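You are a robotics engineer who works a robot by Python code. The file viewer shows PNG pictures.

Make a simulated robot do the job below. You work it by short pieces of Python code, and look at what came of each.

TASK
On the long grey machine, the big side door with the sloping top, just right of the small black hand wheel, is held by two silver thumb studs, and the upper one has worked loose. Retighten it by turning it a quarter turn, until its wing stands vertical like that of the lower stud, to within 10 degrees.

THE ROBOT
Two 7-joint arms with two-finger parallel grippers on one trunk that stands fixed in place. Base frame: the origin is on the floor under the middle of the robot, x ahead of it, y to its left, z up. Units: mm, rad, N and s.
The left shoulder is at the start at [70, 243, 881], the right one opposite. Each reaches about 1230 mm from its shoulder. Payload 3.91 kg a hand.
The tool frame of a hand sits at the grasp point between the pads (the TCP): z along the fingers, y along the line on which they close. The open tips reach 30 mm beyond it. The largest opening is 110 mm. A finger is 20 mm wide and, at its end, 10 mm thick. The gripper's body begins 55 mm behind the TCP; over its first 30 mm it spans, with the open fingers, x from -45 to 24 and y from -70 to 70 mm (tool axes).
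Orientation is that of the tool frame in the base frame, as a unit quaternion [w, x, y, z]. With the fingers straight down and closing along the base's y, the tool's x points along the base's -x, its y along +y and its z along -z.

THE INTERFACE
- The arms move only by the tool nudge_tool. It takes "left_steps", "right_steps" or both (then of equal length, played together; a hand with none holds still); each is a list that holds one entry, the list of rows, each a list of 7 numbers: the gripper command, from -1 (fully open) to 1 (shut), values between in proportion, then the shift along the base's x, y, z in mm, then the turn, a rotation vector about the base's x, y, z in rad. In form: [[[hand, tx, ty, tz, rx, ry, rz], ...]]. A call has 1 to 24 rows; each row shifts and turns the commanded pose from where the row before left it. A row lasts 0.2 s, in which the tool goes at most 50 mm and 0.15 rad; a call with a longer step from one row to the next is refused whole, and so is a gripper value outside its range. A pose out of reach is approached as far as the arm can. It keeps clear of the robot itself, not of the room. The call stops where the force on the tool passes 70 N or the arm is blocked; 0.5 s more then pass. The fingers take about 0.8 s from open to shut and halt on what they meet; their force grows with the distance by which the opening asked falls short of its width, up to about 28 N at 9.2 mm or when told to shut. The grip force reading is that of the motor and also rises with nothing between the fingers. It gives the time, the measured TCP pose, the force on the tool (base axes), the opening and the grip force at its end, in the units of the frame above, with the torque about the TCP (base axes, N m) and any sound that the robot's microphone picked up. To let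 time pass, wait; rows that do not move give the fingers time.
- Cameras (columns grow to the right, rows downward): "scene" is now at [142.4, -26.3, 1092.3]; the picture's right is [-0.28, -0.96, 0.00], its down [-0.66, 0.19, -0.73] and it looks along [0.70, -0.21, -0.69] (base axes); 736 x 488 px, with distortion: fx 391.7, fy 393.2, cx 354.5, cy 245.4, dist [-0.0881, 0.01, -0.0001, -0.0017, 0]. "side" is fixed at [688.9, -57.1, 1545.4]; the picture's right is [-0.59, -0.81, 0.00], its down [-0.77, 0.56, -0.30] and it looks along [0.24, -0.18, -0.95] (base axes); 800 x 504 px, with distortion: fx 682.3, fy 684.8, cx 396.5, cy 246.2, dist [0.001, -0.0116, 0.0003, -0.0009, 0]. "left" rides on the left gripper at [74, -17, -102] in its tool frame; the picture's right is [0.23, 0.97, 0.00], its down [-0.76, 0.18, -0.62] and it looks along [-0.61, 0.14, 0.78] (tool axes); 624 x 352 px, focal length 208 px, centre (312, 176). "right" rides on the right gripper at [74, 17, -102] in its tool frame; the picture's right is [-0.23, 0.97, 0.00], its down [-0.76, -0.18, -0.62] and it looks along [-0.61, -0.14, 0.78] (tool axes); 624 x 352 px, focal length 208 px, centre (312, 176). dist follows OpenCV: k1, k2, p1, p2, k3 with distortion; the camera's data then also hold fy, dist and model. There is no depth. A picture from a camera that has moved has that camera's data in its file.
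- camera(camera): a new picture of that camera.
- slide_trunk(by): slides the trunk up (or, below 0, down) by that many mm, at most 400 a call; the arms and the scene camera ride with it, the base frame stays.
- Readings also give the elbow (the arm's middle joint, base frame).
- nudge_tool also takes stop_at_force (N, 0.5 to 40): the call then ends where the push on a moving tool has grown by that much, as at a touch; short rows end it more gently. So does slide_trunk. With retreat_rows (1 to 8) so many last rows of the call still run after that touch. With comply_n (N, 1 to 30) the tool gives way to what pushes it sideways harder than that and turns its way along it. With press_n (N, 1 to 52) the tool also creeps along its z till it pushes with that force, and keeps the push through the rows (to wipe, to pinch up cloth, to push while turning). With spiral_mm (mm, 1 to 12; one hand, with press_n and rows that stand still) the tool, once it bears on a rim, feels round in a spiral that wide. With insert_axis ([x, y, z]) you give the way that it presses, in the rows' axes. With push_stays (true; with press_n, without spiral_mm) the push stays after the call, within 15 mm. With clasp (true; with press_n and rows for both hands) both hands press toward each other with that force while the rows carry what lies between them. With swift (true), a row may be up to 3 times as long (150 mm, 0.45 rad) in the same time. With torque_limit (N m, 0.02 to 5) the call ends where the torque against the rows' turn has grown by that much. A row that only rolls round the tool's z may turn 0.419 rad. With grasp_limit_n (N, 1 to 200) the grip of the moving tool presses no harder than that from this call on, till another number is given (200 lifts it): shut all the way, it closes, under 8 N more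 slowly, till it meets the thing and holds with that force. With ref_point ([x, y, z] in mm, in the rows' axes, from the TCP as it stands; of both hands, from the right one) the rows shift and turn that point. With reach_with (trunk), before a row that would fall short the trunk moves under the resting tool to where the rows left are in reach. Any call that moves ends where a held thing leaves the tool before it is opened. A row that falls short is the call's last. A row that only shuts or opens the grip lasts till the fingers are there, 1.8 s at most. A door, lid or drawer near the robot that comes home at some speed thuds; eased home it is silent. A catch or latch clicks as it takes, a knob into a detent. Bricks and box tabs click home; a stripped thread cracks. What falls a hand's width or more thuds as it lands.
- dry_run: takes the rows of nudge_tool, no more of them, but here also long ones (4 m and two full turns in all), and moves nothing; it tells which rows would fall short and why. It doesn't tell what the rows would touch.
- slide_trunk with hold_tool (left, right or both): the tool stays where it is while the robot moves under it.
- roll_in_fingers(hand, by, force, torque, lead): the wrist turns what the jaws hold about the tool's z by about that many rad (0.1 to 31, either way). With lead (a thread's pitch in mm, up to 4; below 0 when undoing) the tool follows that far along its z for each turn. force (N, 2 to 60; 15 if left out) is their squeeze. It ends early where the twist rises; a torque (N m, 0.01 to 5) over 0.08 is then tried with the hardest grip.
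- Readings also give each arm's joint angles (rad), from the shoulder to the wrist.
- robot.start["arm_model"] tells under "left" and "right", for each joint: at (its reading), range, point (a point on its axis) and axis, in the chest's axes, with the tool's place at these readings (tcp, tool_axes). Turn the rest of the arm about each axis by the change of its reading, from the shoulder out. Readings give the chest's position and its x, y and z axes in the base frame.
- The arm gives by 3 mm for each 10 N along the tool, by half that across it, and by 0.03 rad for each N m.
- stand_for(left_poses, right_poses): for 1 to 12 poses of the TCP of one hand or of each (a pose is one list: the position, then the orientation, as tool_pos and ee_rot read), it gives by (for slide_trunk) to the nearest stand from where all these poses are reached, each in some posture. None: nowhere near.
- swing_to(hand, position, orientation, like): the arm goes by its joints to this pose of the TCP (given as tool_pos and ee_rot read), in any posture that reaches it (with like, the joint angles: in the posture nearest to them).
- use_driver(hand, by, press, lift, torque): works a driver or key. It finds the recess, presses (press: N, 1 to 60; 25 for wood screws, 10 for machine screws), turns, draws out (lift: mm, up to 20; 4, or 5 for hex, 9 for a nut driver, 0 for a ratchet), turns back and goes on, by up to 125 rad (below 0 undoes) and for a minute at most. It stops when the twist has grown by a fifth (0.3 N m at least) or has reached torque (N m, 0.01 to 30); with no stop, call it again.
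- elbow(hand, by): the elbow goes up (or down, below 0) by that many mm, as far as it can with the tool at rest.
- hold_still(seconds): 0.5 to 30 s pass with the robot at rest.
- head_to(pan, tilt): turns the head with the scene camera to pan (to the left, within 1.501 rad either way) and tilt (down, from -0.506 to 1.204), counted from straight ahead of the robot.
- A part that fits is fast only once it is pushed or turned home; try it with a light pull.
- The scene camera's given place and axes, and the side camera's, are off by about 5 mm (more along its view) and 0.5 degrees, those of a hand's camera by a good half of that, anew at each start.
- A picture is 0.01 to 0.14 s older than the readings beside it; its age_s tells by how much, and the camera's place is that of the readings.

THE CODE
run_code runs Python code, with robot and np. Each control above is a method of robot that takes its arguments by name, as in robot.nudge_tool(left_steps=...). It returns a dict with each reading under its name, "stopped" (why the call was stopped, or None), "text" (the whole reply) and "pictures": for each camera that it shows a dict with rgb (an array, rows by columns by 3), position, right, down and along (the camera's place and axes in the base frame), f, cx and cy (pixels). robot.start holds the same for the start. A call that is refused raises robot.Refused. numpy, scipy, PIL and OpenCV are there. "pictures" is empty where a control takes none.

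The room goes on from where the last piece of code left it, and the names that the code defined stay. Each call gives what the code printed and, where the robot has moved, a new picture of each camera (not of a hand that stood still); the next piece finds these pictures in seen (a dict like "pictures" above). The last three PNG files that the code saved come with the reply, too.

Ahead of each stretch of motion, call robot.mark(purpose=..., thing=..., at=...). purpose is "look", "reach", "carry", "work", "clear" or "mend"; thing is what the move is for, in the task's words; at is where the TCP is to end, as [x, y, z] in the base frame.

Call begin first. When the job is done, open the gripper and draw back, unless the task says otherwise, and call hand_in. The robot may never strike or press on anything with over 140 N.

Request:
begin()

```text
The code runs in /workdir/runs/start0.
time_s: 0.0
left_tool_pos: [845.5, 238.5, 786.7]
left_ee_rot: [-0.001, 0.001, 1.0, 0.001]
left_contact_force: [-0.2, 0.5, -0.2]
left_wrist_torque: [-0.03, 0.04, 0.0]
left_finger_gap: 110.0
left_gripper_force: 0.0
left_joint angles: [1.283, 0.66, -0.939, 1.613, 1.333, -2.014, 0.824]
left_elbow: [502.8, 550.1, 775.0]
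right_tool_pos: [719.5, -520.4, 787.8]
right_ee_rot: [-0.001, 0.0, 1.0, 0.0]
right_contact_force: [-1.3, -0.2, -0.2]
right_wrist_torque: [0.0, 0.01, 0.04]
right_finger_gap: 109.9
right_gripper_force: 0.0
right_joint angles: [1.03, 1.124, -0.663, 1.803, 1.422, -2.011, 0.539]
right_elbow: [302.5, -719.6, 775.0]
trunk travel left (down, up): [-326.0, 614.0]
chest position: [8.4, -1.7, 879.2]
chest axes: [[1.0, -0.0004, -0.0095], [0.0004, 1.0, 0.0018], [0.0095, -0.0018, 1.0]]
head pan, tilt: [-0.288, 0.749]
at 0 s; pictures: scene, right, left, side
```

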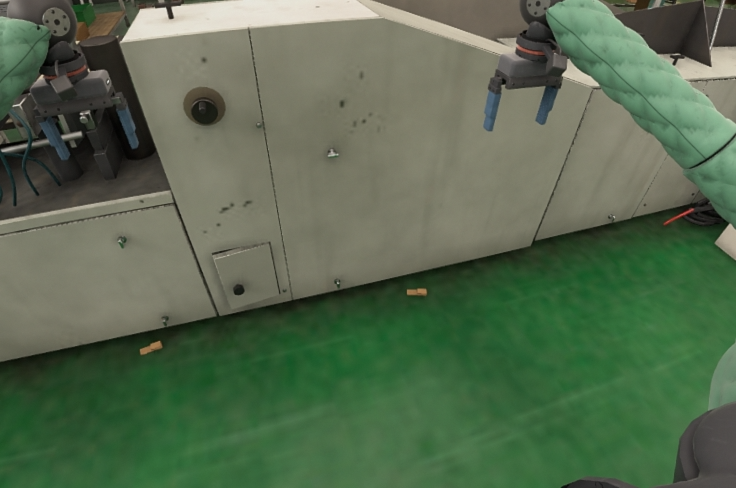

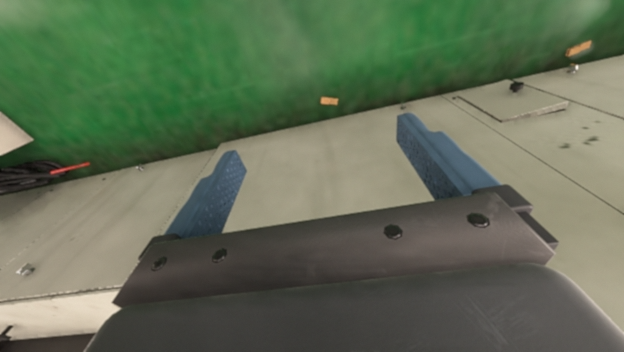

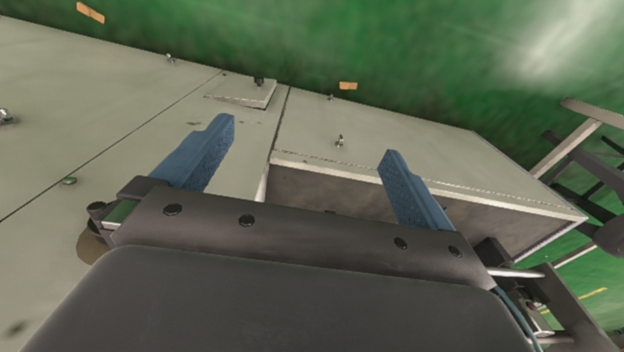

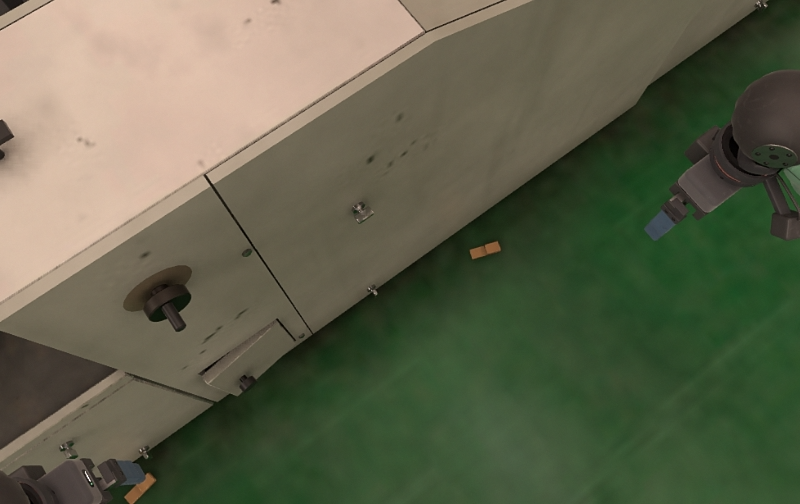

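```python
import cv2
from PIL import Image
S=robot.start
print(S.keys())
P=S['pictures']
for k,v in P.items():
    print(k,{a:b for a,b in v.items() if a!='rgb'})
print(S['arm_model'])
def crop(p,c,r,name,sc=8):
    im=Image.fromarray(np.asarray(p['rgb']).astype(np.uint8))
    im=im.crop((c[0]-r,c[1]-r,c[0]+r,c[1]+r)).resize((2*r*sc,2*r*sc),Image.BICUBIC)
    if name: im.save(name)
    return im
def sheet(ims,name):
    W=sum(i.size[0] for i in ims);H=max(i.size[1] for i in ims)
    o=Image.new('RGB',(W,H));x=0
    for i in ims: o.paste(i,(x,0));x+=i.size[0]
    o.save(name)
sheet([crop(P['scene'],(333,153),20,None,14),crop(P['side'],(362,212),20,None,14)],'a.png')
sheet([crop(P['scene'],(338,284),20,None,14),crop(P['side'],(372,290),20,None,14)],'b.png')
```

```text
dict_keys(['stopped', 'text', 'time_s', 'left_tool_pos', 'left_ee_rot', 'left_contact_force', 'left_wrist_torque', 'left_finger_gap', 'left_gripper_force', 'left_joint angles', 'left_elbow', 'right_tool_pos', 'right_ee_rot', 'right_contact_force', 'right_wrist_torque', 'right_finger_gap', 'right_gripper_force', 'right_joint angles', 'right_elbow', 'trunk travel left (down, up)', 'chest position', 'chest axes', 'head pan, tilt', 'pictures', 'arm_model'])
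scene {'position': array([ 142.4,  -26.3, 1092.3]), 'right': array([-0.2844, -0.9587,  0.001 ]), 'down': array([-0.6595,  0.1949, -0.726 ]), 'along': array([ 0.6958, -0.2071, -0.6877]), 'f': 391.7, 'cx': 354.5, 'cy': 245.4, 'fy': 393.2, 'dist': array([-0.0881,  0.01  , -0.0001, -0.0017,  0.    ]), 'model': 'radial', 'age_s': 0.015}
right {'position': array([ 644.2, -504. ,  890.3]), 'right': array([ 0.2285,  0.9736, -0.    ]), 'down': array([ 0.7622, -0.1789,  0.6221]), 'along': array([ 0.6056, -0.1421, -0.783 ]), 'f': 207.5, 'cx': 312.0, 'cy': 176.0, 'age_s': 0.045}
left {'position': array([773.6, 224.2, 889.1]), 'right': array([-2.271e-01,  9.738e-01,  8.000e-04]), 'down': array([0.7624, 0.1773, 0.6223]), 'along': array([ 0.6059,  0.1419, -0.7828]), 'f': 207.5, 'cx': 312.0, 'cy': 176.0, 'age_s': 0.022}
side {'position': array([ 688.9,  -57.1, 1545.4]), 'right': array([-0.5904, -0.8071,  0.    ]), 'down': array([-0.7698,  0.5631, -0.3005]), 'along': array([ 0.2426, -0.1774, -0.9538]), 'f': 682.3, 'cx': 396.5, 'cy': 246.2, 'fy': 684.8, 'dist': array([ 0.001 , -0.0116,  0.0003, -0.0009,  0.    ]), 'model': 'radial', 'age_s': 0.07}
{'left': {'at': [1.28264, 0.66043, -0.93881, 1.61216, 1.33291, -2.01463, 0.82345], 'range': [[-1.15192, 2.96706], [-0.40143, 2.56563], [-2.56563, 2.56563], [0.03491, 2.51327], [-2.86234, 2.86234], [-2.00713, 2.00713], [-3.00197, 3.00197]], 'point': [[61.6, 157.4, 1.1], [61.6, 244.1, 0.9], [184.8, 343.5, -34.5], [496.0, 552.0, -101.1], [622.0, 468.1, -37.9], [827.8, 243.6, 112.0], [828.8, 243.5, 57.0]], 'axis': [[0.0, -1.0, 0.0018], [0.275, 0.0017, 0.9614], [-0.7593, -0.613, 0.2182], [0.1265, -0.4681, -0.8746], [-0.6063, 0.6613, -0.4417], [-0.7331, -0.68, -0.0116], [-0.0178, 0.0021, 0.9998]], 'slides': [False, False, False, False, False, False, False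], 'tcp': [831.2, 243.2, -78.0], 'tool_axes': [[-0.9998, -0.0004, -0.0178], [-0.0004, 1.0, -0.0021], [0.0178, -0.0021, -0.9998]]}, 'right': {'at': [1.03044, 1.12312, -0.6627, 1.80223, 1.42314, -2.01044, 0.54], 'range': [[-1.15192, 2.96706], [-0.40143, 2.56563], [-2.56563, 2.56563], [0.03491, 2.51327], [-2.86234, 2.86234], [-2.00713, 2.00713], [-3.00197, 3.00197]], 'point': [[61.6, -154.3, 1.6], [61.6, -240.9, 1.8], [122.2, -387.3, -33.5], [296.0, -718.8, -101.1], [439.7, -674.5, -35.6], [700.6, -516.1, 113.0], [701.6, -516.3, 58.0]], 'axis': [[0.0, -1.0, 0.0018], [-0.5063, -0.0015, -0.8624], [0.3732, -0.9019, -0.2175], [-0.3014, -0.3396, 0.8909], [0.7684, 0.4666, 0.4379], [0.514, -0.8577, 0.012], [0.0179, -0.0033, -0.9998]], 'slides': [False, False, False, False, False, False, False], 'tcp': [704.0, -516.8, -76.9], 'tool_axes': [[-0.9998, 0.0, -0.0179], [0.0001, 1.0, -0.0033], [0.0179, -0.0033, -0.9998]]}}
at 0 s; pictures: a.png, b.png
```

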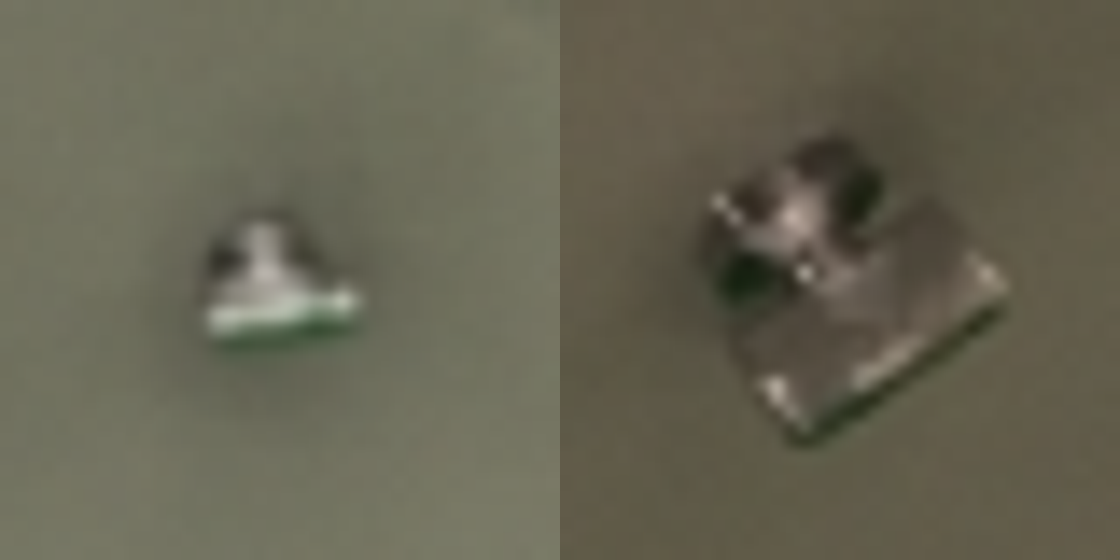

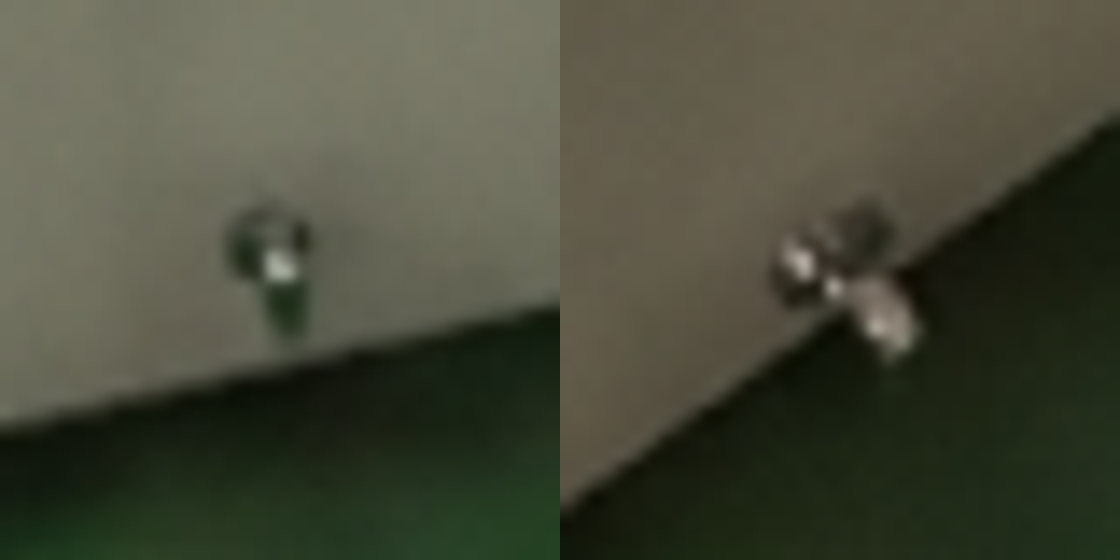

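```python
def Kd(p):
    K=np.array([[p['f'],0,p['cx']],[0,p.get('fy',p['f']),p['cy']],[0,0,1.]])
    return K,np.array(p.get('dist',np.zeros(5)),float)
def ray(p,uv):
    K,d=Kd(p)
    n=cv2.undistortPoints(np.array([[uv]],float),K,d)[0,0]
    v=n[0]*p['right']+n[1]*p['down']+p['along']
    return np.array(p['position'],float),v/np.linalg.norm(v)
def proj(p,X):
    K,d=Kd(p)
    X=np.atleast_2d(X)-p['position']
    c=np.stack([X@p['right'],X@p['down'],X@p['along']],1)
    return cv2.projectPoints(c,np.zeros(3),np.zeros(3),K,d)[0][:,0]
def tri(obs):
    A=np.zeros((3,3));b=np.zeros(3);rs=[ray(p,uv) for p,uv in obs]
    for o,v in rs:
        M=np.eye(3)-np.outer(v,v);A+=M;b+=M@o
    X=np.linalg.solve(A,b)
    return X.round(1),[round(float(np.linalg.norm(np.cross(X-o,v))),1) for o,v in rs]
sc,sd=P['scene'],P['side']
a=lambda x,y:(313+x/14,133+y/14)
b=lambda x,y:(342+(x-560)/14,192+y/14)
print('wing L',tri([(sc,a(210,332)),(sd,b(800,440))]))
print('wing R',tri([(sc,a(362,310)),(sd,b(1010,298))]))
print('base',tri([(sc,a(262,258)),(sd,b(785,215))]))
a2=lambda x,y:(318+x/14,264+y/14)
b2=lambda x,y:(352+(x-560)/14,270+y/14)
print('low base',tri([(sc,a2(268,243)),(sd,b2(828,250))]))
print('door top-left',tri([(sc,(249,28)),(sd,(206,175))]))
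print('door bottom-left',tri([(sc,(292.5,300)),(sd,(312,333))]))
print('door top knee',tri([(sc,(381,17)),(sd,(427,33))]))
print('door bottom right',tri([(sc,(532,246)),(sd,(636,104))]))
print('screw',tri([(sc,(259,125)),(sd,(247,253)),(P['left'],(69,181))]))
print('orange',tri([(sc,(417,292)),(sd,(485,250)),(P['left'],(90,13)),(P['right'],(329,101))]))
Image.fromarray(sc['rgb']).resize((1472,976),Image.BICUBIC).save('a.png')
Image.fromarray(sd['rgb']).resize((1600,1008),Image.BICUBIC).save('b.png')
```

```text
wing L (array([ 998.2, -212. ,  574.3]), [1.4, 1.4])
wing R (array([ 998.1, -240.1,  574.2]), [1.0, 1.0])
base (array([1020. , -226.3,  575. ]), [0.5, 0.5])
low base (array([1019.1, -226.8,   71.9]), [1.9, 1.9])
door top-left (array([1040.6,  -65.9,  879.5]), [1.1, 1.1])
door bottom-left (array([1024.5,  -65.3,   20. ]), [1.3, 1.3])
door top knee (array([1041.4, -356.3,  880.6]), [1.4, 1.4])
door bottom right (array([ 1024.9, -1048.4,    13.4]), [2.2, 2.2])
screw (array([1021.3,  -53.4,  673.8]), [1.1, 1.0, 1.1])
orange (array([ 950.2, -504. ,   -0. ]), [1.2, 4.2, 2.3, 2.9])
at 0 s; pictures: a.png, b.png
```

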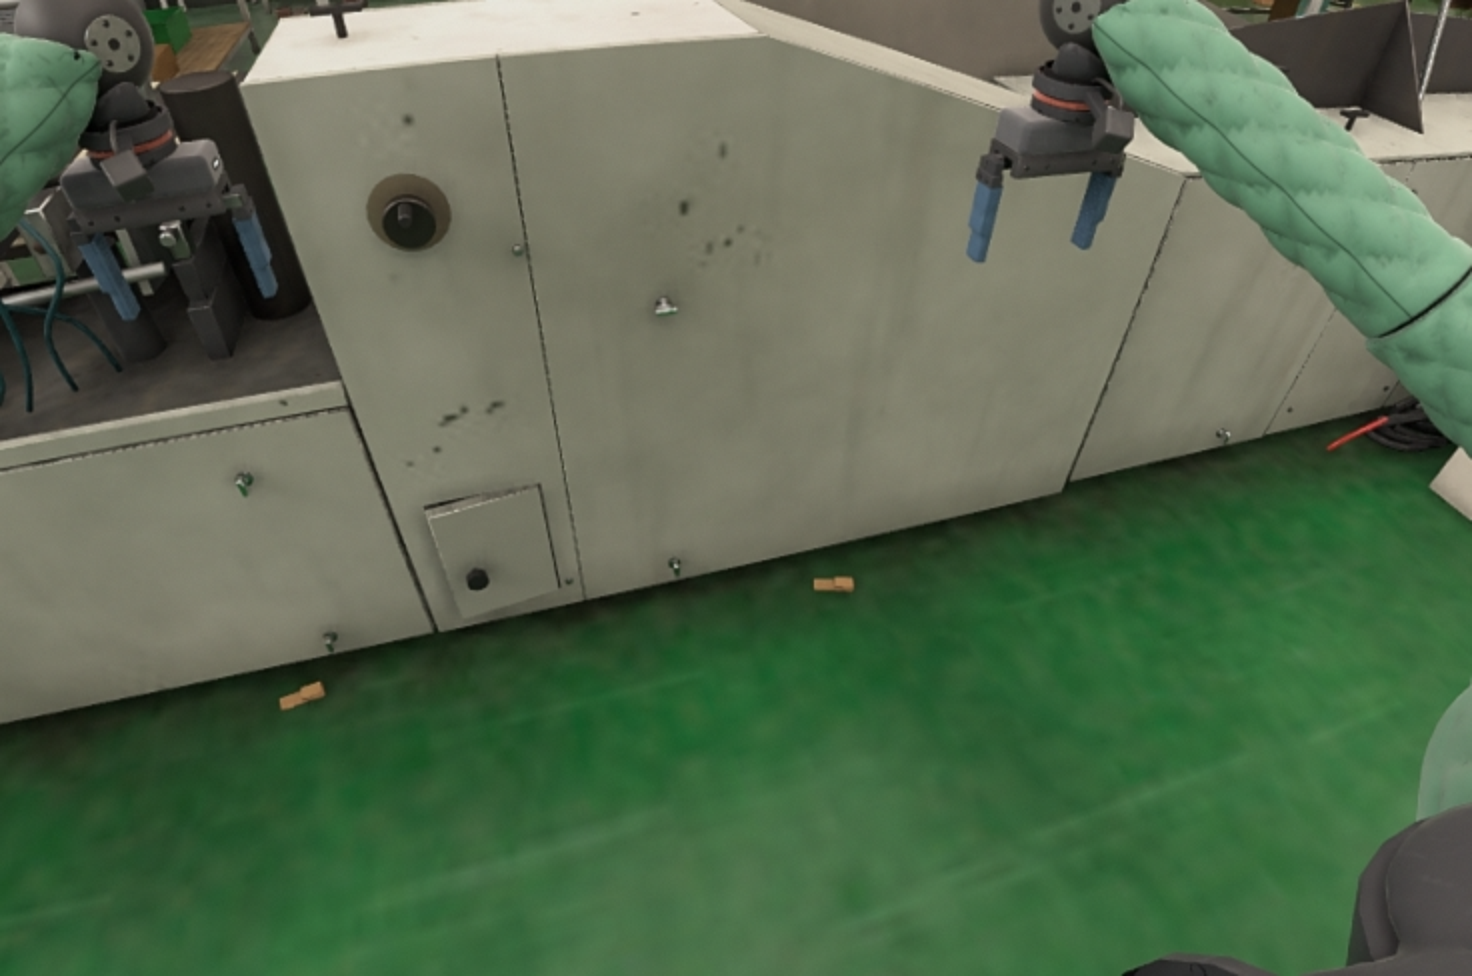

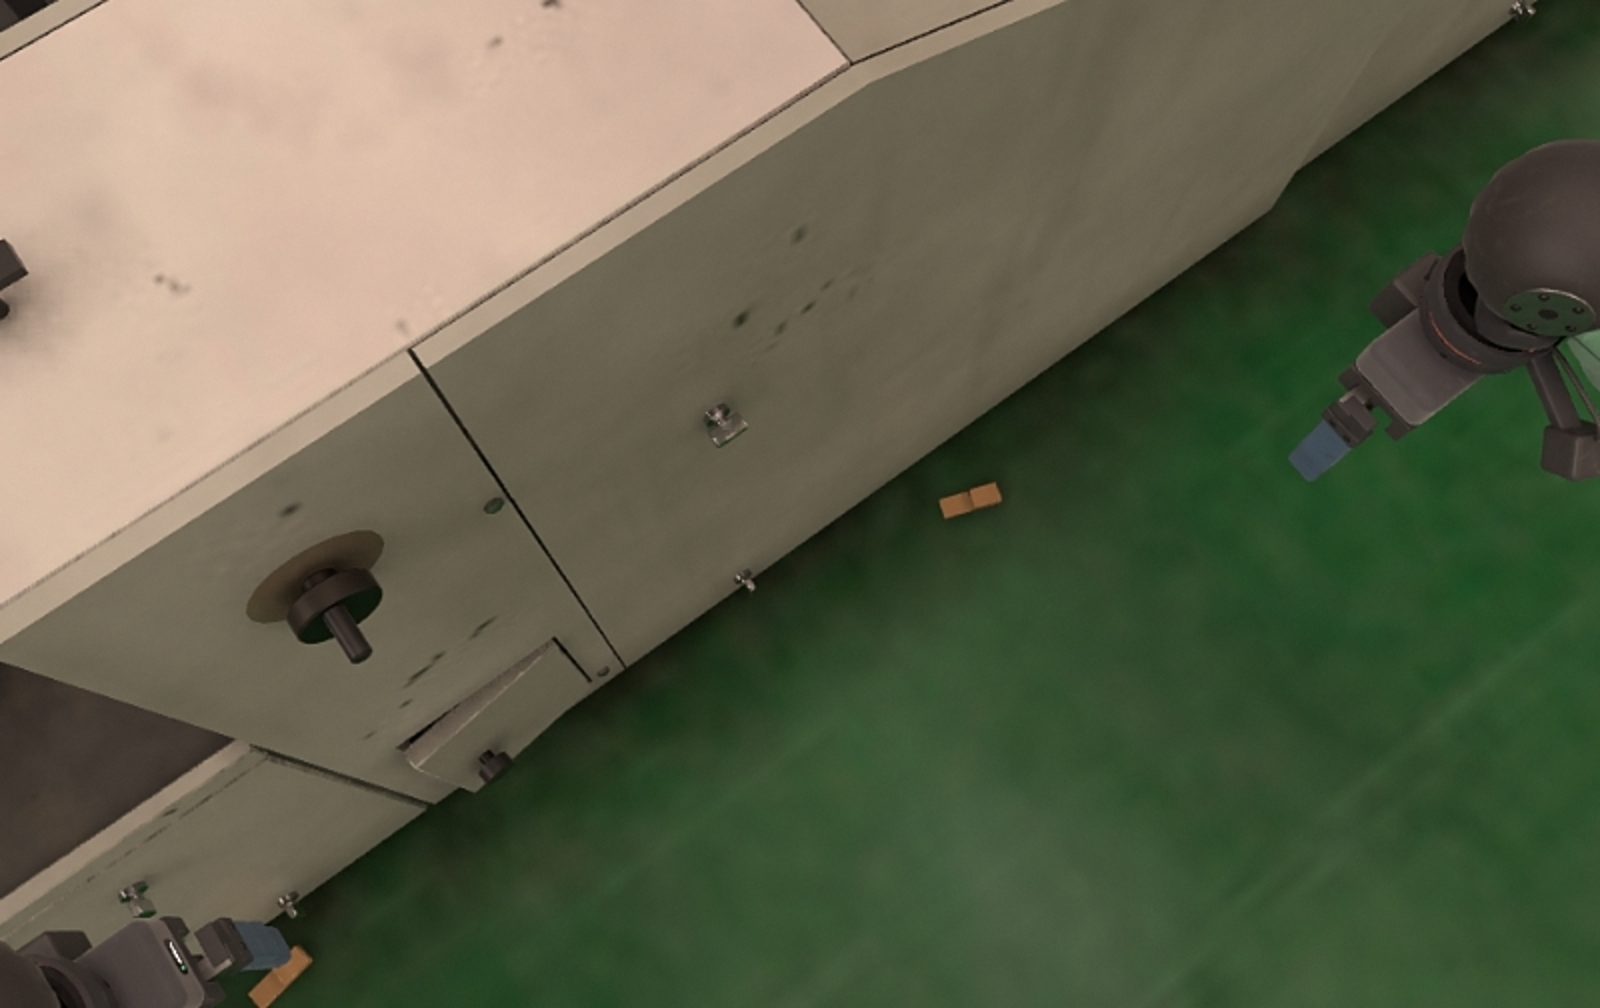

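```python
from scipy.spatial.transform import Rotation as Rot
def q2R(q): return Rot.from_quat([q[1],q[2],q[3],q[0]])
def R2q(R):
    q=R.as_quat(); return [q[3],q[0],q[1],q[2]]
R0=q2R(S['right_ee_rot']);p0=np.array(S['right_tool_pos'])
RA=Rot.from_matrix(np.array([[0,-1,0],[0,0,-1],[1,0,0]],float).T)
RB=Rot.from_matrix(np.array([[0,1,0],[0,0,1],[1,0,0]],float).T)
pre=np.array([925,-226,575.])
for R in (RA,RB):
    rv=(R*R0.inv()).as_rotvec()
    print(rv,np.linalg.norm(rv))
    n=16
    rows=[[0.4,*((pre-p0)/n),*(rv/n)] for i in range(n)]+[[0.4,57,0,0,0,0,0]]+[[1,0,0,0,np.pi/8,0,0]]*4+[[0.4,-100,0,0,0,0,0]]
    r=robot.dry_run(right_steps=[[list(map(float,x)) for x in rows]])
    print(r)
    print(robot.stand_for(right_poses=[[*pre,*R2q(R)],[982,-226,575,*R2q(R)],[982,-226,575,*R2q(Rot.from_rotvec([np.pi/2,0,0])*R)]]))
```

```text
[-1.20825331 -1.21067224  1.21067224] 2.0955501871900832
{'stopped': None, 'text': 'every row is in reach', 'every row is in reach': '', 'pictures': {}}
{'stopped': None, 'text': 'by: 0.0', 'by': 0.0, 'pictures': {}}
[ 1.20825331 -1.21067224 -1.21067224] 2.0955501871900832
{'stopped': None, 'text': 'every row is in reach', 'every row is in reach': '', 'pictures': {}}
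{'stopped': None, 'text': 'by: 0.0', 'by': 0.0, 'pictures': {}}
at 0 s; pictures: scene, side
```

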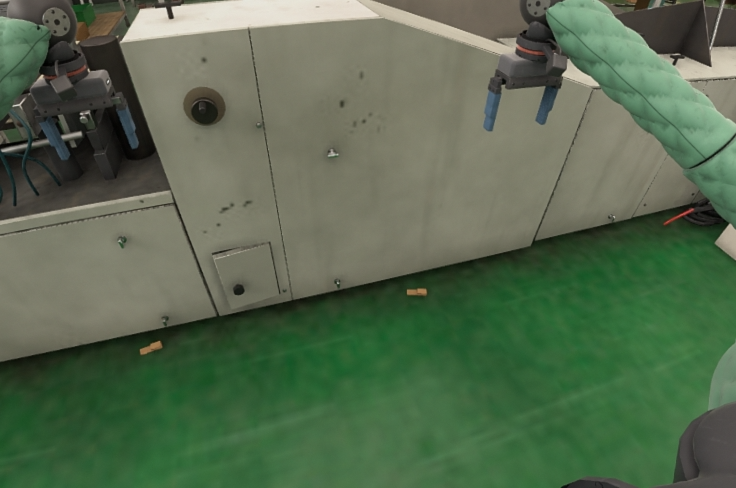

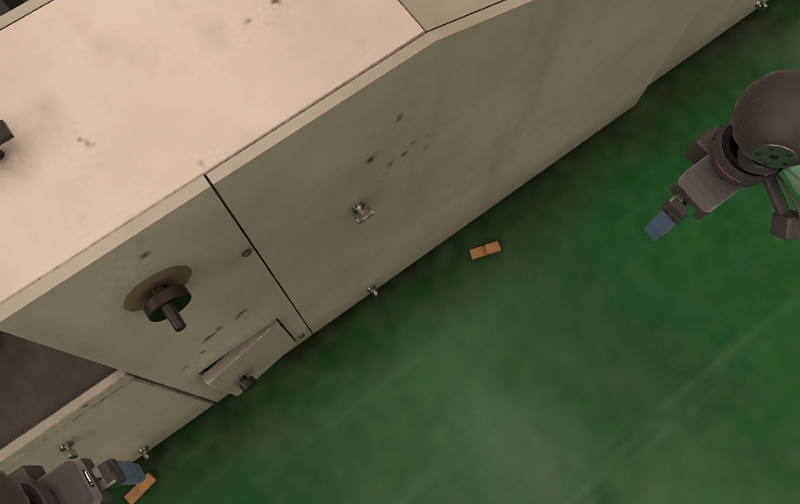

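```python
M=S['arm_model']['right']
Cp=np.array(S['chest position']);Ca=np.array(S['chest axes']).T
def fk(q):
    R=np.eye(3);t=np.zeros(3);pts=[];axs=[]
    for i in range(7):
        a=np.array(M['axis'][i]);a/=np.linalg.norm(a);p=np.array(M['point'][i])
        pts.append(Cp+Ca@(R@p+t));axs.append(Ca@R@a)
        Ri=Rot.from_rotvec(a*(q[i]-M['at'][i])).as_matrix()
        t=R@(p-Ri@p)+t;R=R@Ri
    return Cp+Ca@(R@np.array(M['tcp'])+t),Rot.from_matrix(Ca@R@np.array(M['tool_axes']).T),np.array(pts),np.array(axs)
def ik(q,p,R):
    q=q.copy()
    for _ in range(30):
        x,Rx,pts,axs=fk(q)
        e=np.r_[(p-x)/1000,(R*Rx.inv()).as_rotvec()]
        J=np.r_[np.cross(axs,(x-pts)/1000).T,axs.T]
        q+=J.T@np.linalg.solve(J@J.T+1e-5*np.eye(6),e)
    return q
for R in (RA,RB):
    q=np.array(M['at']);rv=(R*R0.inv()).as_rotvec()
    for i in range(1,41):
        s=i/40
        q=ik(q,p0+(pre-p0)*s,Rot.from_rotvec(rv*s)*R0)
        if i%5==0: print(q.round(2),fk(q)[2][3].round())
    print()
```

```text
[ 1.03  1.08 -0.74  1.86  1.2  -1.91  0.41] [ 323. -707.  760.]
[ 1.03  1.04 -0.82  1.92  0.97 -1.8   0.32] [ 337. -696.  748.]
[ 1.02  1.01 -0.91  1.96  0.74 -1.68  0.24] [ 349. -684.  734.]
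[ 1.    0.97 -1.    1.98  0.5  -1.55  0.17] [ 361. -671.  718.]
[ 0.98  0.93 -1.09  1.97  0.25 -1.41  0.12] [ 371. -656.  700.]
[ 0.97  0.88 -1.17  1.92  0.   -1.25  0.09] [ 382. -639.  682.]
[ 0.95  0.83 -1.24  1.84 -0.26 -1.08  0.09] [ 393. -620.  663.]
[ 0.93  0.78 -1.29  1.73 -0.55 -0.92  0.13] [ 406. -597.  644.]

[ 0.94  1.09 -0.61  1.81  1.41 -1.79  0.7 ] [ 304. -713.  746.]
[ 0.84  1.07 -0.56  1.85  1.36 -1.56  0.87] [ 297. -707.  718.]
[ 0.74  1.03 -0.52  1.89  1.25 -1.32  1.05] [ 292. -696.  683.]
[ 0.64  0.96 -0.48  1.92  1.06 -1.11  1.25] [ 290. -676.  639.]
[ 0.55  0.84 -0.45  1.92  0.79 -0.95  1.47] [ 291. -636.  580.]
[ 0.45  0.66 -0.38  1.9   0.47 -0.82  1.67] [ 291. -565.  504.]
[ 0.38  0.42 -0.28  1.84  0.13 -0.69  1.81] [ 286. -454.  430.]
[ 0.33  0.12 -0.15  1.73 -0.21 -0.5   1.91] [ 279. -303.  383.]
at 0 s; pictures: none, as the robot has not moved
```

```python
pre=np.array([940,-226,575.])
def path(p0,R0,p1,R1,g0,g1,n):
    w=np.ones(n)
    if n>=6: w[0]=w[-1]=0.35;w[1]=w[-2]=0.75
    w/=w.sum();s=np.cumsum(w)
    rv=(R1*R0.inv()).as_rotvec()
    return [[float(g0+(g1-g0)*si),*map(float,(np.array(p1)-p0)*wi),*map(float,rv*wi)] for wi,si in zip(w,s)]
rows=path(p0,R0,pre,RA,-1,0.45,17)
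print(robot.dry_run(right_steps=[rows])['text'])
robot.mark(purpose='reach',thing='upper thumb stud',at=list(map(float,pre)))
r=robot.nudge_tool(right_steps=[rows])
print(r['text'])
```

```text
every row is in reach
time_s: 4.9
left_tool_pos: [846.8, 241.8, 785.9]
left_ee_rot: [-0.001, 0.001, 1.0, 0.001]
left_contact_force: [-0.8, 0.0, -0.2]
left_wrist_torque: [-0.03, 0.02, 0.02]
left_finger_gap: 110.0
left_gripper_force: 0.0
left_joint angles: [1.285, 0.66, -0.939, 1.613, 1.333, -2.018, 0.826]
left_elbow: [504.7, 550.9, 775.2]
right_tool_pos: [939.2, -224.9, 576.7]
right_ee_rot: [0.499, -0.5, 0.502, -0.498]
right_contact_force: [-0.4, 0.1, -1.3]
right_wrist_torque: [-0.02, 0.01, -0.05]
right_finger_gap: 28.8
right_gripper_force: 0.1
right_joint angles: [1.03, 0.785, -1.395, 1.721, -0.524, -0.944, 0.194]
right_elbow: [427.0, -599.1, 677.6]
right joints allow a turn about the tool's z of: [4.887, -3.84]
trunk travel left (down, up): [-326.0, 614.0]
chest position: [9.4, 0.2, 880.9]
chest axes: [[0.9999, 0.0, -0.0103], [0.0, 1.0, 0.0002], [0.0103, -0.0002, 0.9999]]
head pan, tilt: [-0.288, 0.749]
at 5 s; pictures: scene, right, side
```

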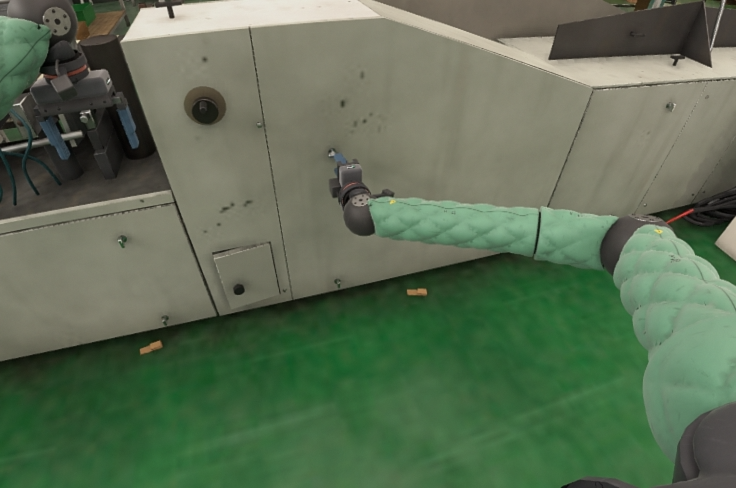

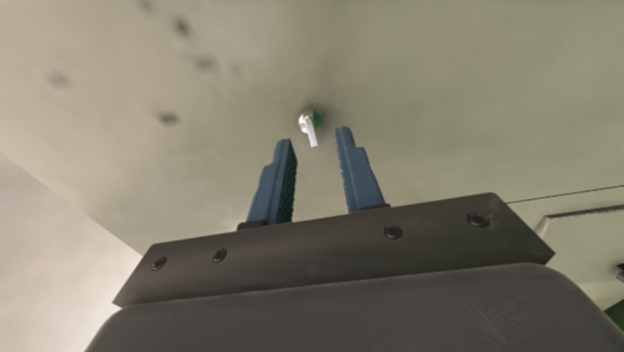

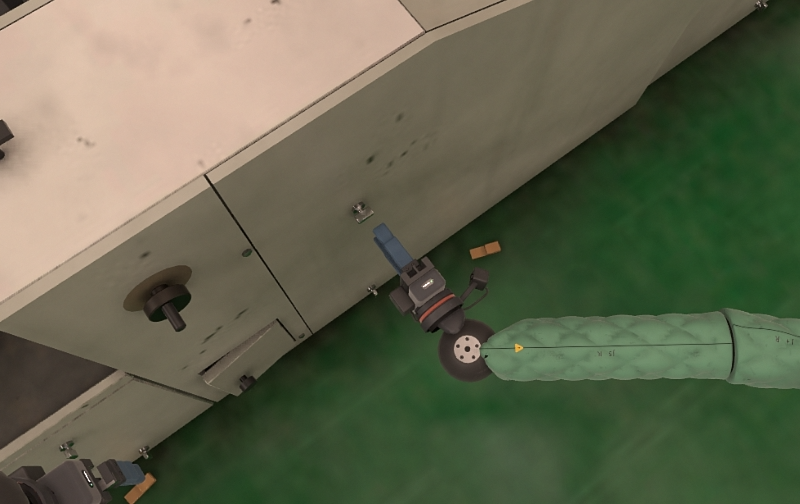

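```python
P1=dict(seen);r1=r
from PIL import ImageDraw
def ov(p,c,rr,pts,s=10):
    im=crop(p,c,rr,None,s);d=ImageDraw.Draw(im)
    for X,col in pts:
        u,v=proj(p,np.array(X,float))[0];x=(u-c[0]+rr)*s;y=(v-c[1]+rr)*s
        d.ellipse([x-3,y-3,x+3,y+3],outline=col)
    return im
def tips(r):
    R=q2R(r['right_ee_rot']);p=np.array(r['right_tool_pos']);g=r['right_finger_gap']/2
    return [(p+R.apply([x,y,30]),'yellow') for x in(-10,0,10) for y in(-g,g)]
W=[([998,-212,574.3],'red'),([998,-240,574.3],'red'),([1020,-226.3,575],'cyan')]
ov(P1['right'],(314,135),45,W+tips(r),12).save('a.png')
ov(P1['side'],(378,228),40,W+tips(r),13).save('b.png')
ov(P1['scene'],(337,160),25,W+tips(r),16).save('c.png')
print({a:b for a,b in P1['right'].items() if a!='rgb'})
```

```text
{'position': array([ 836.9, -299.3,  559.7]), 'right': array([-0.0049,  0.2293, -0.9734]), 'down': array([-0.6223,  0.7612,  0.1825]), 'along': array([0.7828, 0.6067, 0.1389]), 'f': 207.5, 'cx': 312.0, 'cy': 176.0, 'age_s': 0.015}
at 5 s; pictures: a.png, b.png, c.png
```

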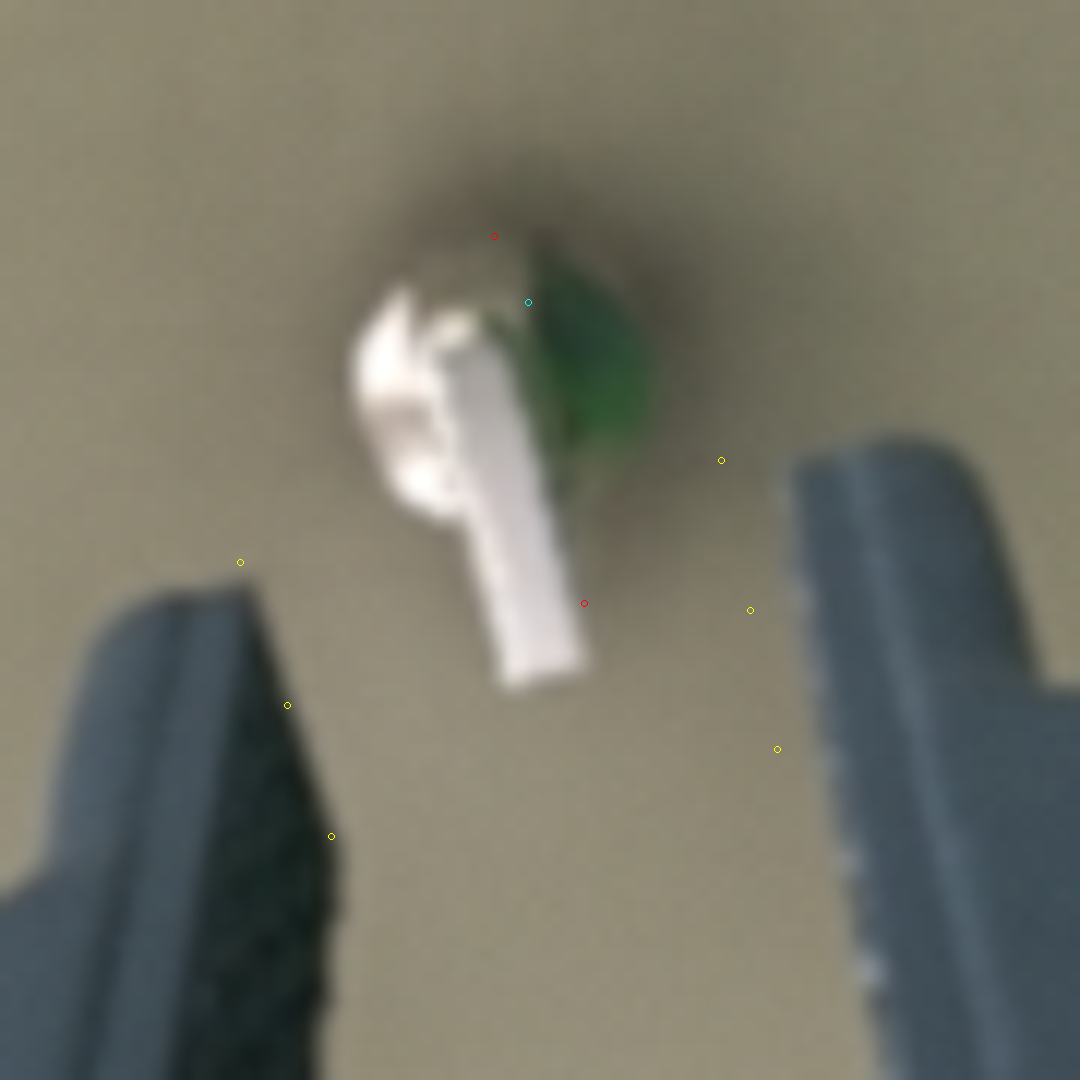

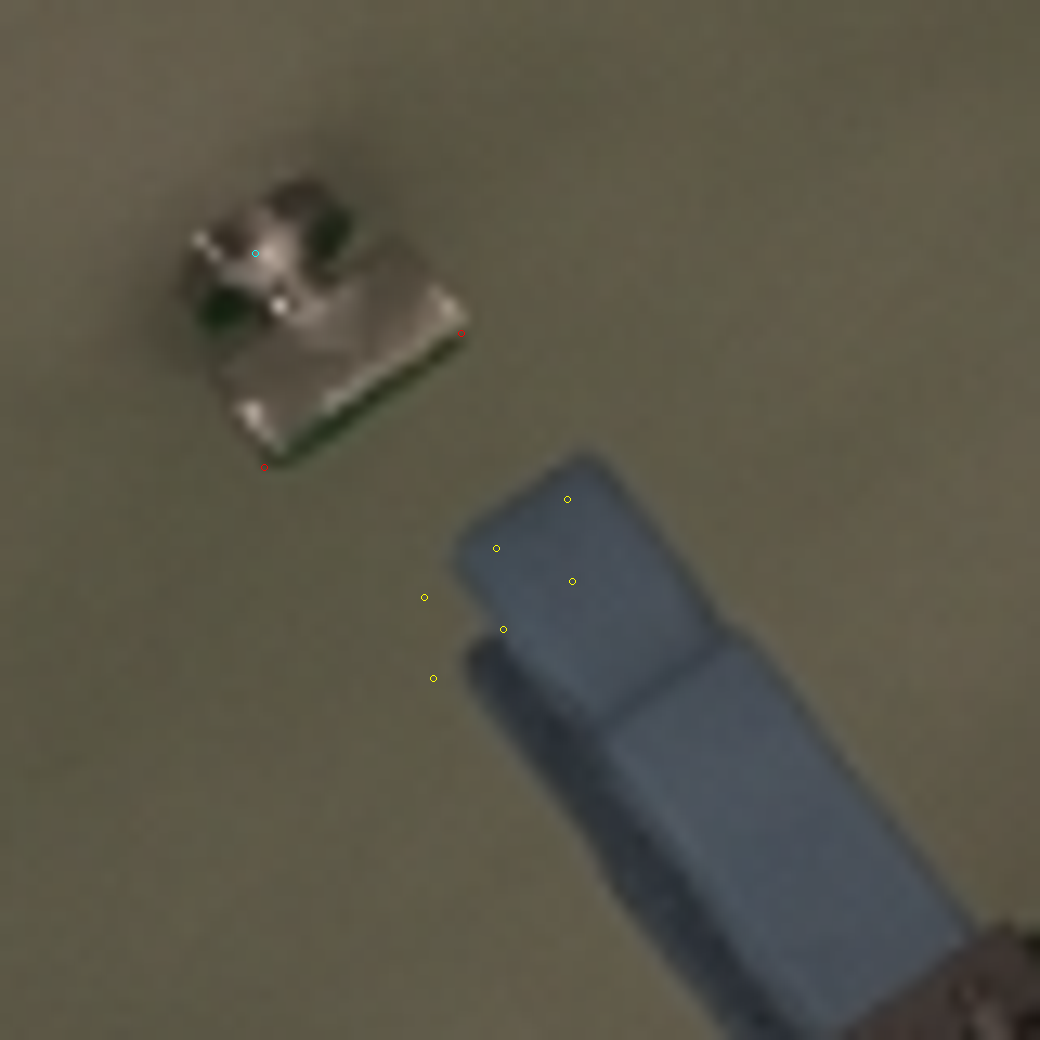

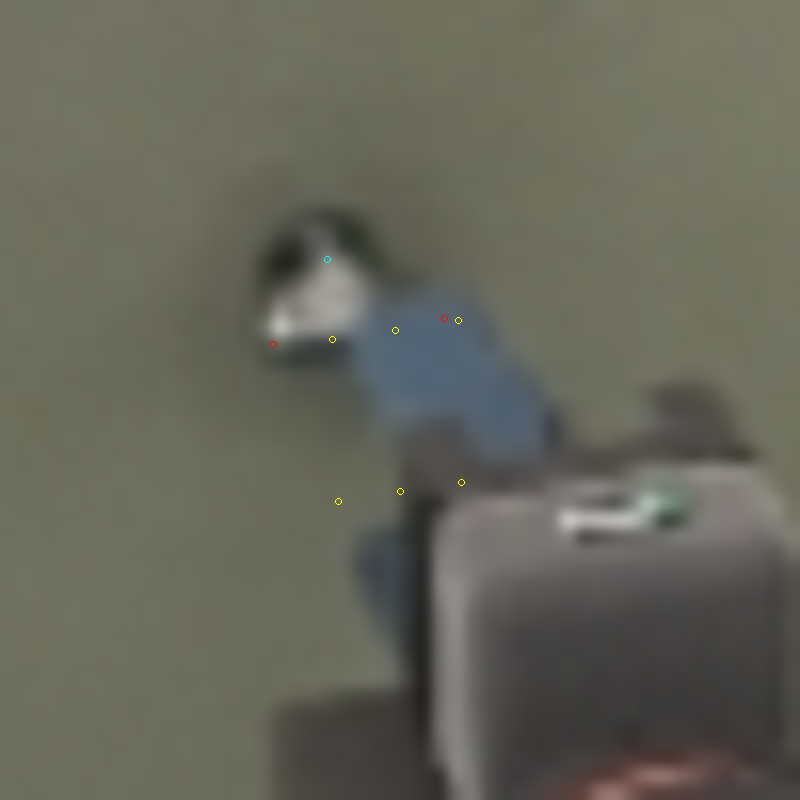

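```python
h=lambda x,y:(269+x/12,90+y/12)
s_=lambda x,y:(338+x/13,188+y/13)
H=dict(P1['right']);D=dict(P1['side'])
R=q2R(r1['right_ee_rot']);pt=np.array(r1['right_tool_pos'])
def shift(cam,X,uv):
    o,v=ray(cam,uv);d=(X-o);e=d-v*(d@v);c=dict(cam);c['position']=o+e;print('shift',e.round(1));return c
H2=shift(H,pt+R.apply([-10,0,30]),h((250+785)/2,(583+463)/2))
D2=shift(D,pt+R.apply([0,-18,30]),s_(519,502))
for hh,dd in((H,D),(H,D2),(H2,D2)):
    print('L',tri([(hh,h(472,345)),(dd,s_(277,462))]),'R',tri([(hh,h(546,678)),(dd,s_(468,330))]),'base',tri([(hh,h(505,385)),(dd,s_(268,255))]))
    for uv in [s_(215,378),s_(402,240),s_(277,462),s_(468,330),s_(215,330),s_(352,232),s_(182,265),s_(312,175)]:
        o,v=ray(dd,uv);print((o+v*(578.5-o[2])/v[2]).round(1),end=' ')
    print()
for x in (994,996,998):
    for uv in (h(472,345),h(546,678),h(503,688),h(590,668)):
        o,v=ray(H2,uv);print((o+v*(x-o[0])/v[0]).round(1),end=' ')
    print()
```

```text
shift [-7.6 15.   1.4]
shift [-1.6  4.4 -1.3]
L (array([1001.2, -222. ,  575.9]), [9.3, 9.3]) R (array([ 988.4, -227.3,  580.7]), [13.8, 13.8]) base (array([1016.7, -224.3,  578.5]), [2.5, 2.5])
[1009.1 -213.   578.5] [1010.2 -240.3  578.5] [ 996.5 -212.9  578.5] [ 996.6 -240.1  578.5] [1013.9 -216.4  578.5] [1014.4 -236.2  578.5] [1022.8 -217.9  578.5] [1022.9 -236.6  578.5] 
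L (array([1000.5, -219.8,  575.3]), [11.7, 11.7]) R (array([ 987.9, -224.9,  580.1]), [11.4, 11.4]) base (array([1016. , -222. ,  577.9]), [0.1, 0.1])
[1007.1 -208.3  578.5] [1008.2 -235.7  578.5] [ 994.5 -208.2  578.5] [ 994.6 -235.4  578.5] [1011.9 -211.7  578.5] [1012.4 -231.5  578.5] [1020.7 -213.3  578.5] [1020.9 -231.9  578.5] 
L (array([ 996. , -211.8,  578.7]), [3.8, 3.8]) R (array([ 982.5, -217.2,  583.6]), [19.2, 19.2]) base (array([1011.3, -214. ,  581.4]), [7.9, 7.9])
[1007.1 -208.3  578.5] [1008.2 -235.7  578.5] [ 994.5 -208.2  578.5] [ 994.6 -235.4  578.5] [1011.9 -211.7  578.5] [1012.4 -231.5  578.5] [1020.7 -213.3  578.5] [1020.9 -231.9  578.5] 
[ 994.  -216.6  579.3] [ 994.  -189.5  580.2] [ 994.  -189.5  583.6] [ 994.  -189.6  576.8] 
[ 996.  -215.7  579.5] [ 996.  -188.4  580.4] [ 996.  -188.3  583.8] [ 996.  -188.5  576.9] 
[ 998.  -214.9  579.7] [ 998.  -187.2  580.7] [ 998.  -187.2  584.1] [ 998.  -187.3  577.1]
at 5 s; pictures: none, as the robot has not moved
```

```python
H2=shift(H,pt+R.apply([9.5,0,30]),h((250+785)/2,(583+463)/2))
for hh,dd in((H,D),(H,D2),(H2,D2)):
    print('R',tri([(hh,h(472,345)),(dd,s_(468,330))]),'L',tri([(hh,h(546,678)),(dd,s_(277,462))]),'base',tri([(hh,h(505,385)),(dd,s_(268,255))]))
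for hh in (H,H2):
  for x in (992,994,996):
    for uv in (h(472,345),h(546,678),h(503,688),h(590,668)):
        o,v=ray(hh,uv);print((o+v*(x-o[0])/v[0]).round(1),end=' ')
    print()
# finger-gap check on the start picture
ov(P['right'],(318,140),110,tips(S),5).save('a.png')
```

```text
shift [ 0.1 -0.7  2.1]
R (array([ 995.5, -237.3,  578. ]), [3.1, 3.1]) L (array([ 995.2, -210.8,  578.6]), [2.3, 2.3]) base (array([1016.7, -224.3,  578.5]), [2.5, 2.5])
R (array([ 994.7, -235. ,  577.3]), [0.6, 0.6]) L (array([ 994.7, -208.4,  578. ]), [0.1, 0.1]) base (array([1016. , -222. ,  577.9]), [0.1, 0.1])
R (array([ 994.4, -235.3,  579.3]), [0.0, 0.0]) L (array([ 994.4, -208.6,  580. ]), [0.7, 0.7]) base (array([1015.6, -222.3,  579.8]), [0.5, 0.5])
[ 992.  -235.5  576.9] [ 992.  -210.1  577.7] [ 992.  -210.   580.9] [ 992.  -210.1  574.5] 
[ 994.  -234.7  577.1] [ 994.  -208.9  578. ] [ 994.  -208.8  581.2] [ 994.  -209.   574.7] 
[ 996.  -233.9  577.3] [ 996.  -207.8  578.2] [ 996.  -207.7  581.4] [ 996.  -207.8  574.9] 
[ 992.  -236.2  579. ] [ 992.  -210.8  579.9] [ 992.  -210.7  583. ] [ 992.  -210.9  576.6] 
[ 994.  -235.4  579.2] [ 994.  -209.6  580.1] [ 994.  -209.6  583.3] [ 994.  -209.7  576.8] 
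[ 996.  -234.6  579.5] [ 996.  -208.5  580.3] [ 996.  -208.4  583.6] [ 996.  -208.6  577. ]
at 5 s; pictures: a.png
```

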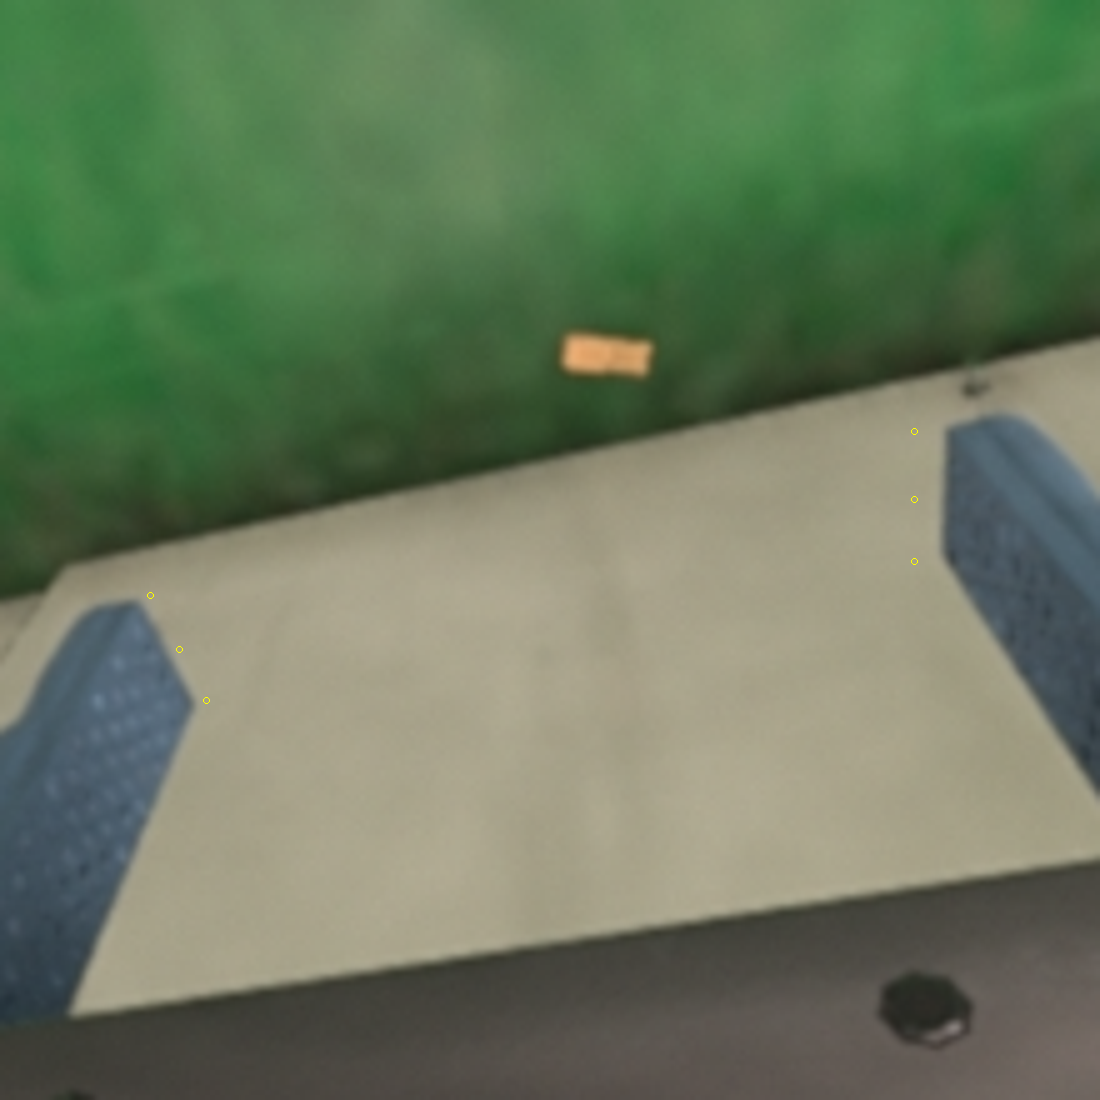

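```python
G=np.array([978,-222.2,579.5])
d=G-np.array(r1['right_tool_pos'])
rows=[[0.45,float(d[0]*w),float(d[1]*u),float(d[2]*u),0,0,0] for w,u in zip((.25,.35,.27,.13),(.4,.4,.2,0))]
robot.mark(purpose='reach',thing='upper thumb stud',at=list(map(float,G)))
r=robot.nudge_tool(right_steps=[rows],stop_at_force=8)
print(r['text']);r2=r
P2=r['pictures'];print(P2.keys())
W=[([994.4,-208.6,580],'red'),([994.4,-235.3,579.3],'red'),([1015.6,-222.3,579.8],'cyan')]
P2={k:robot.camera(camera=k)['pictures'][k] for k in('right','side')}
ov(P2['right'],(314,155),50,W+tips(r),10).save('a.png')
ov(P2['side'],(368,220),35,[],13).save('b.png')
```

```text
time_s: 6.9
left_tool_pos: [846.8, 242.0, 785.8]
left_ee_rot: [-0.001, 0.001, 1.0, 0.001]
left_contact_force: [1.0, 0.5, 0.0]
left_wrist_torque: [0.02, 0.02, 0.02]
left_finger_gap: 110.0
left_gripper_force: 0.0
left_joint angles: [1.283, 0.66, -0.939, 1.614, 1.333, -2.018, 0.826]
left_elbow: [504.7, 550.9, 775.2]
right_tool_pos: [977.4, -222.7, 579.5]
right_ee_rot: [0.499, -0.501, 0.502, -0.498]
right_contact_force: [0.7, -0.2, -0.6]
right_wrist_torque: [0.0, -0.02, 0.0]
right_finger_gap: 28.8
right_gripper_force: 0.1
right_joint angles: [1.056, 0.738, -1.391, 1.627, -0.517, -0.894, 0.199]
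right_elbow: [441.2, -578.1, 678.3]
right joints allow a turn about the tool's z of: [4.887, -3.84]
trunk travel left (down, up): [-326.0, 614.0]
chest position: [9.6, 0.3, 881.2]
chest axes: [[0.9999, 0.0, -0.0106], [0.0, 1.0, 0.0001], [0.0106, -0.0001, 0.9999]]
head pan, tilt: [-0.288, 0.749]
dict_keys([])
at 7 s; pictures: scene, right, side, a.png, b.png
```

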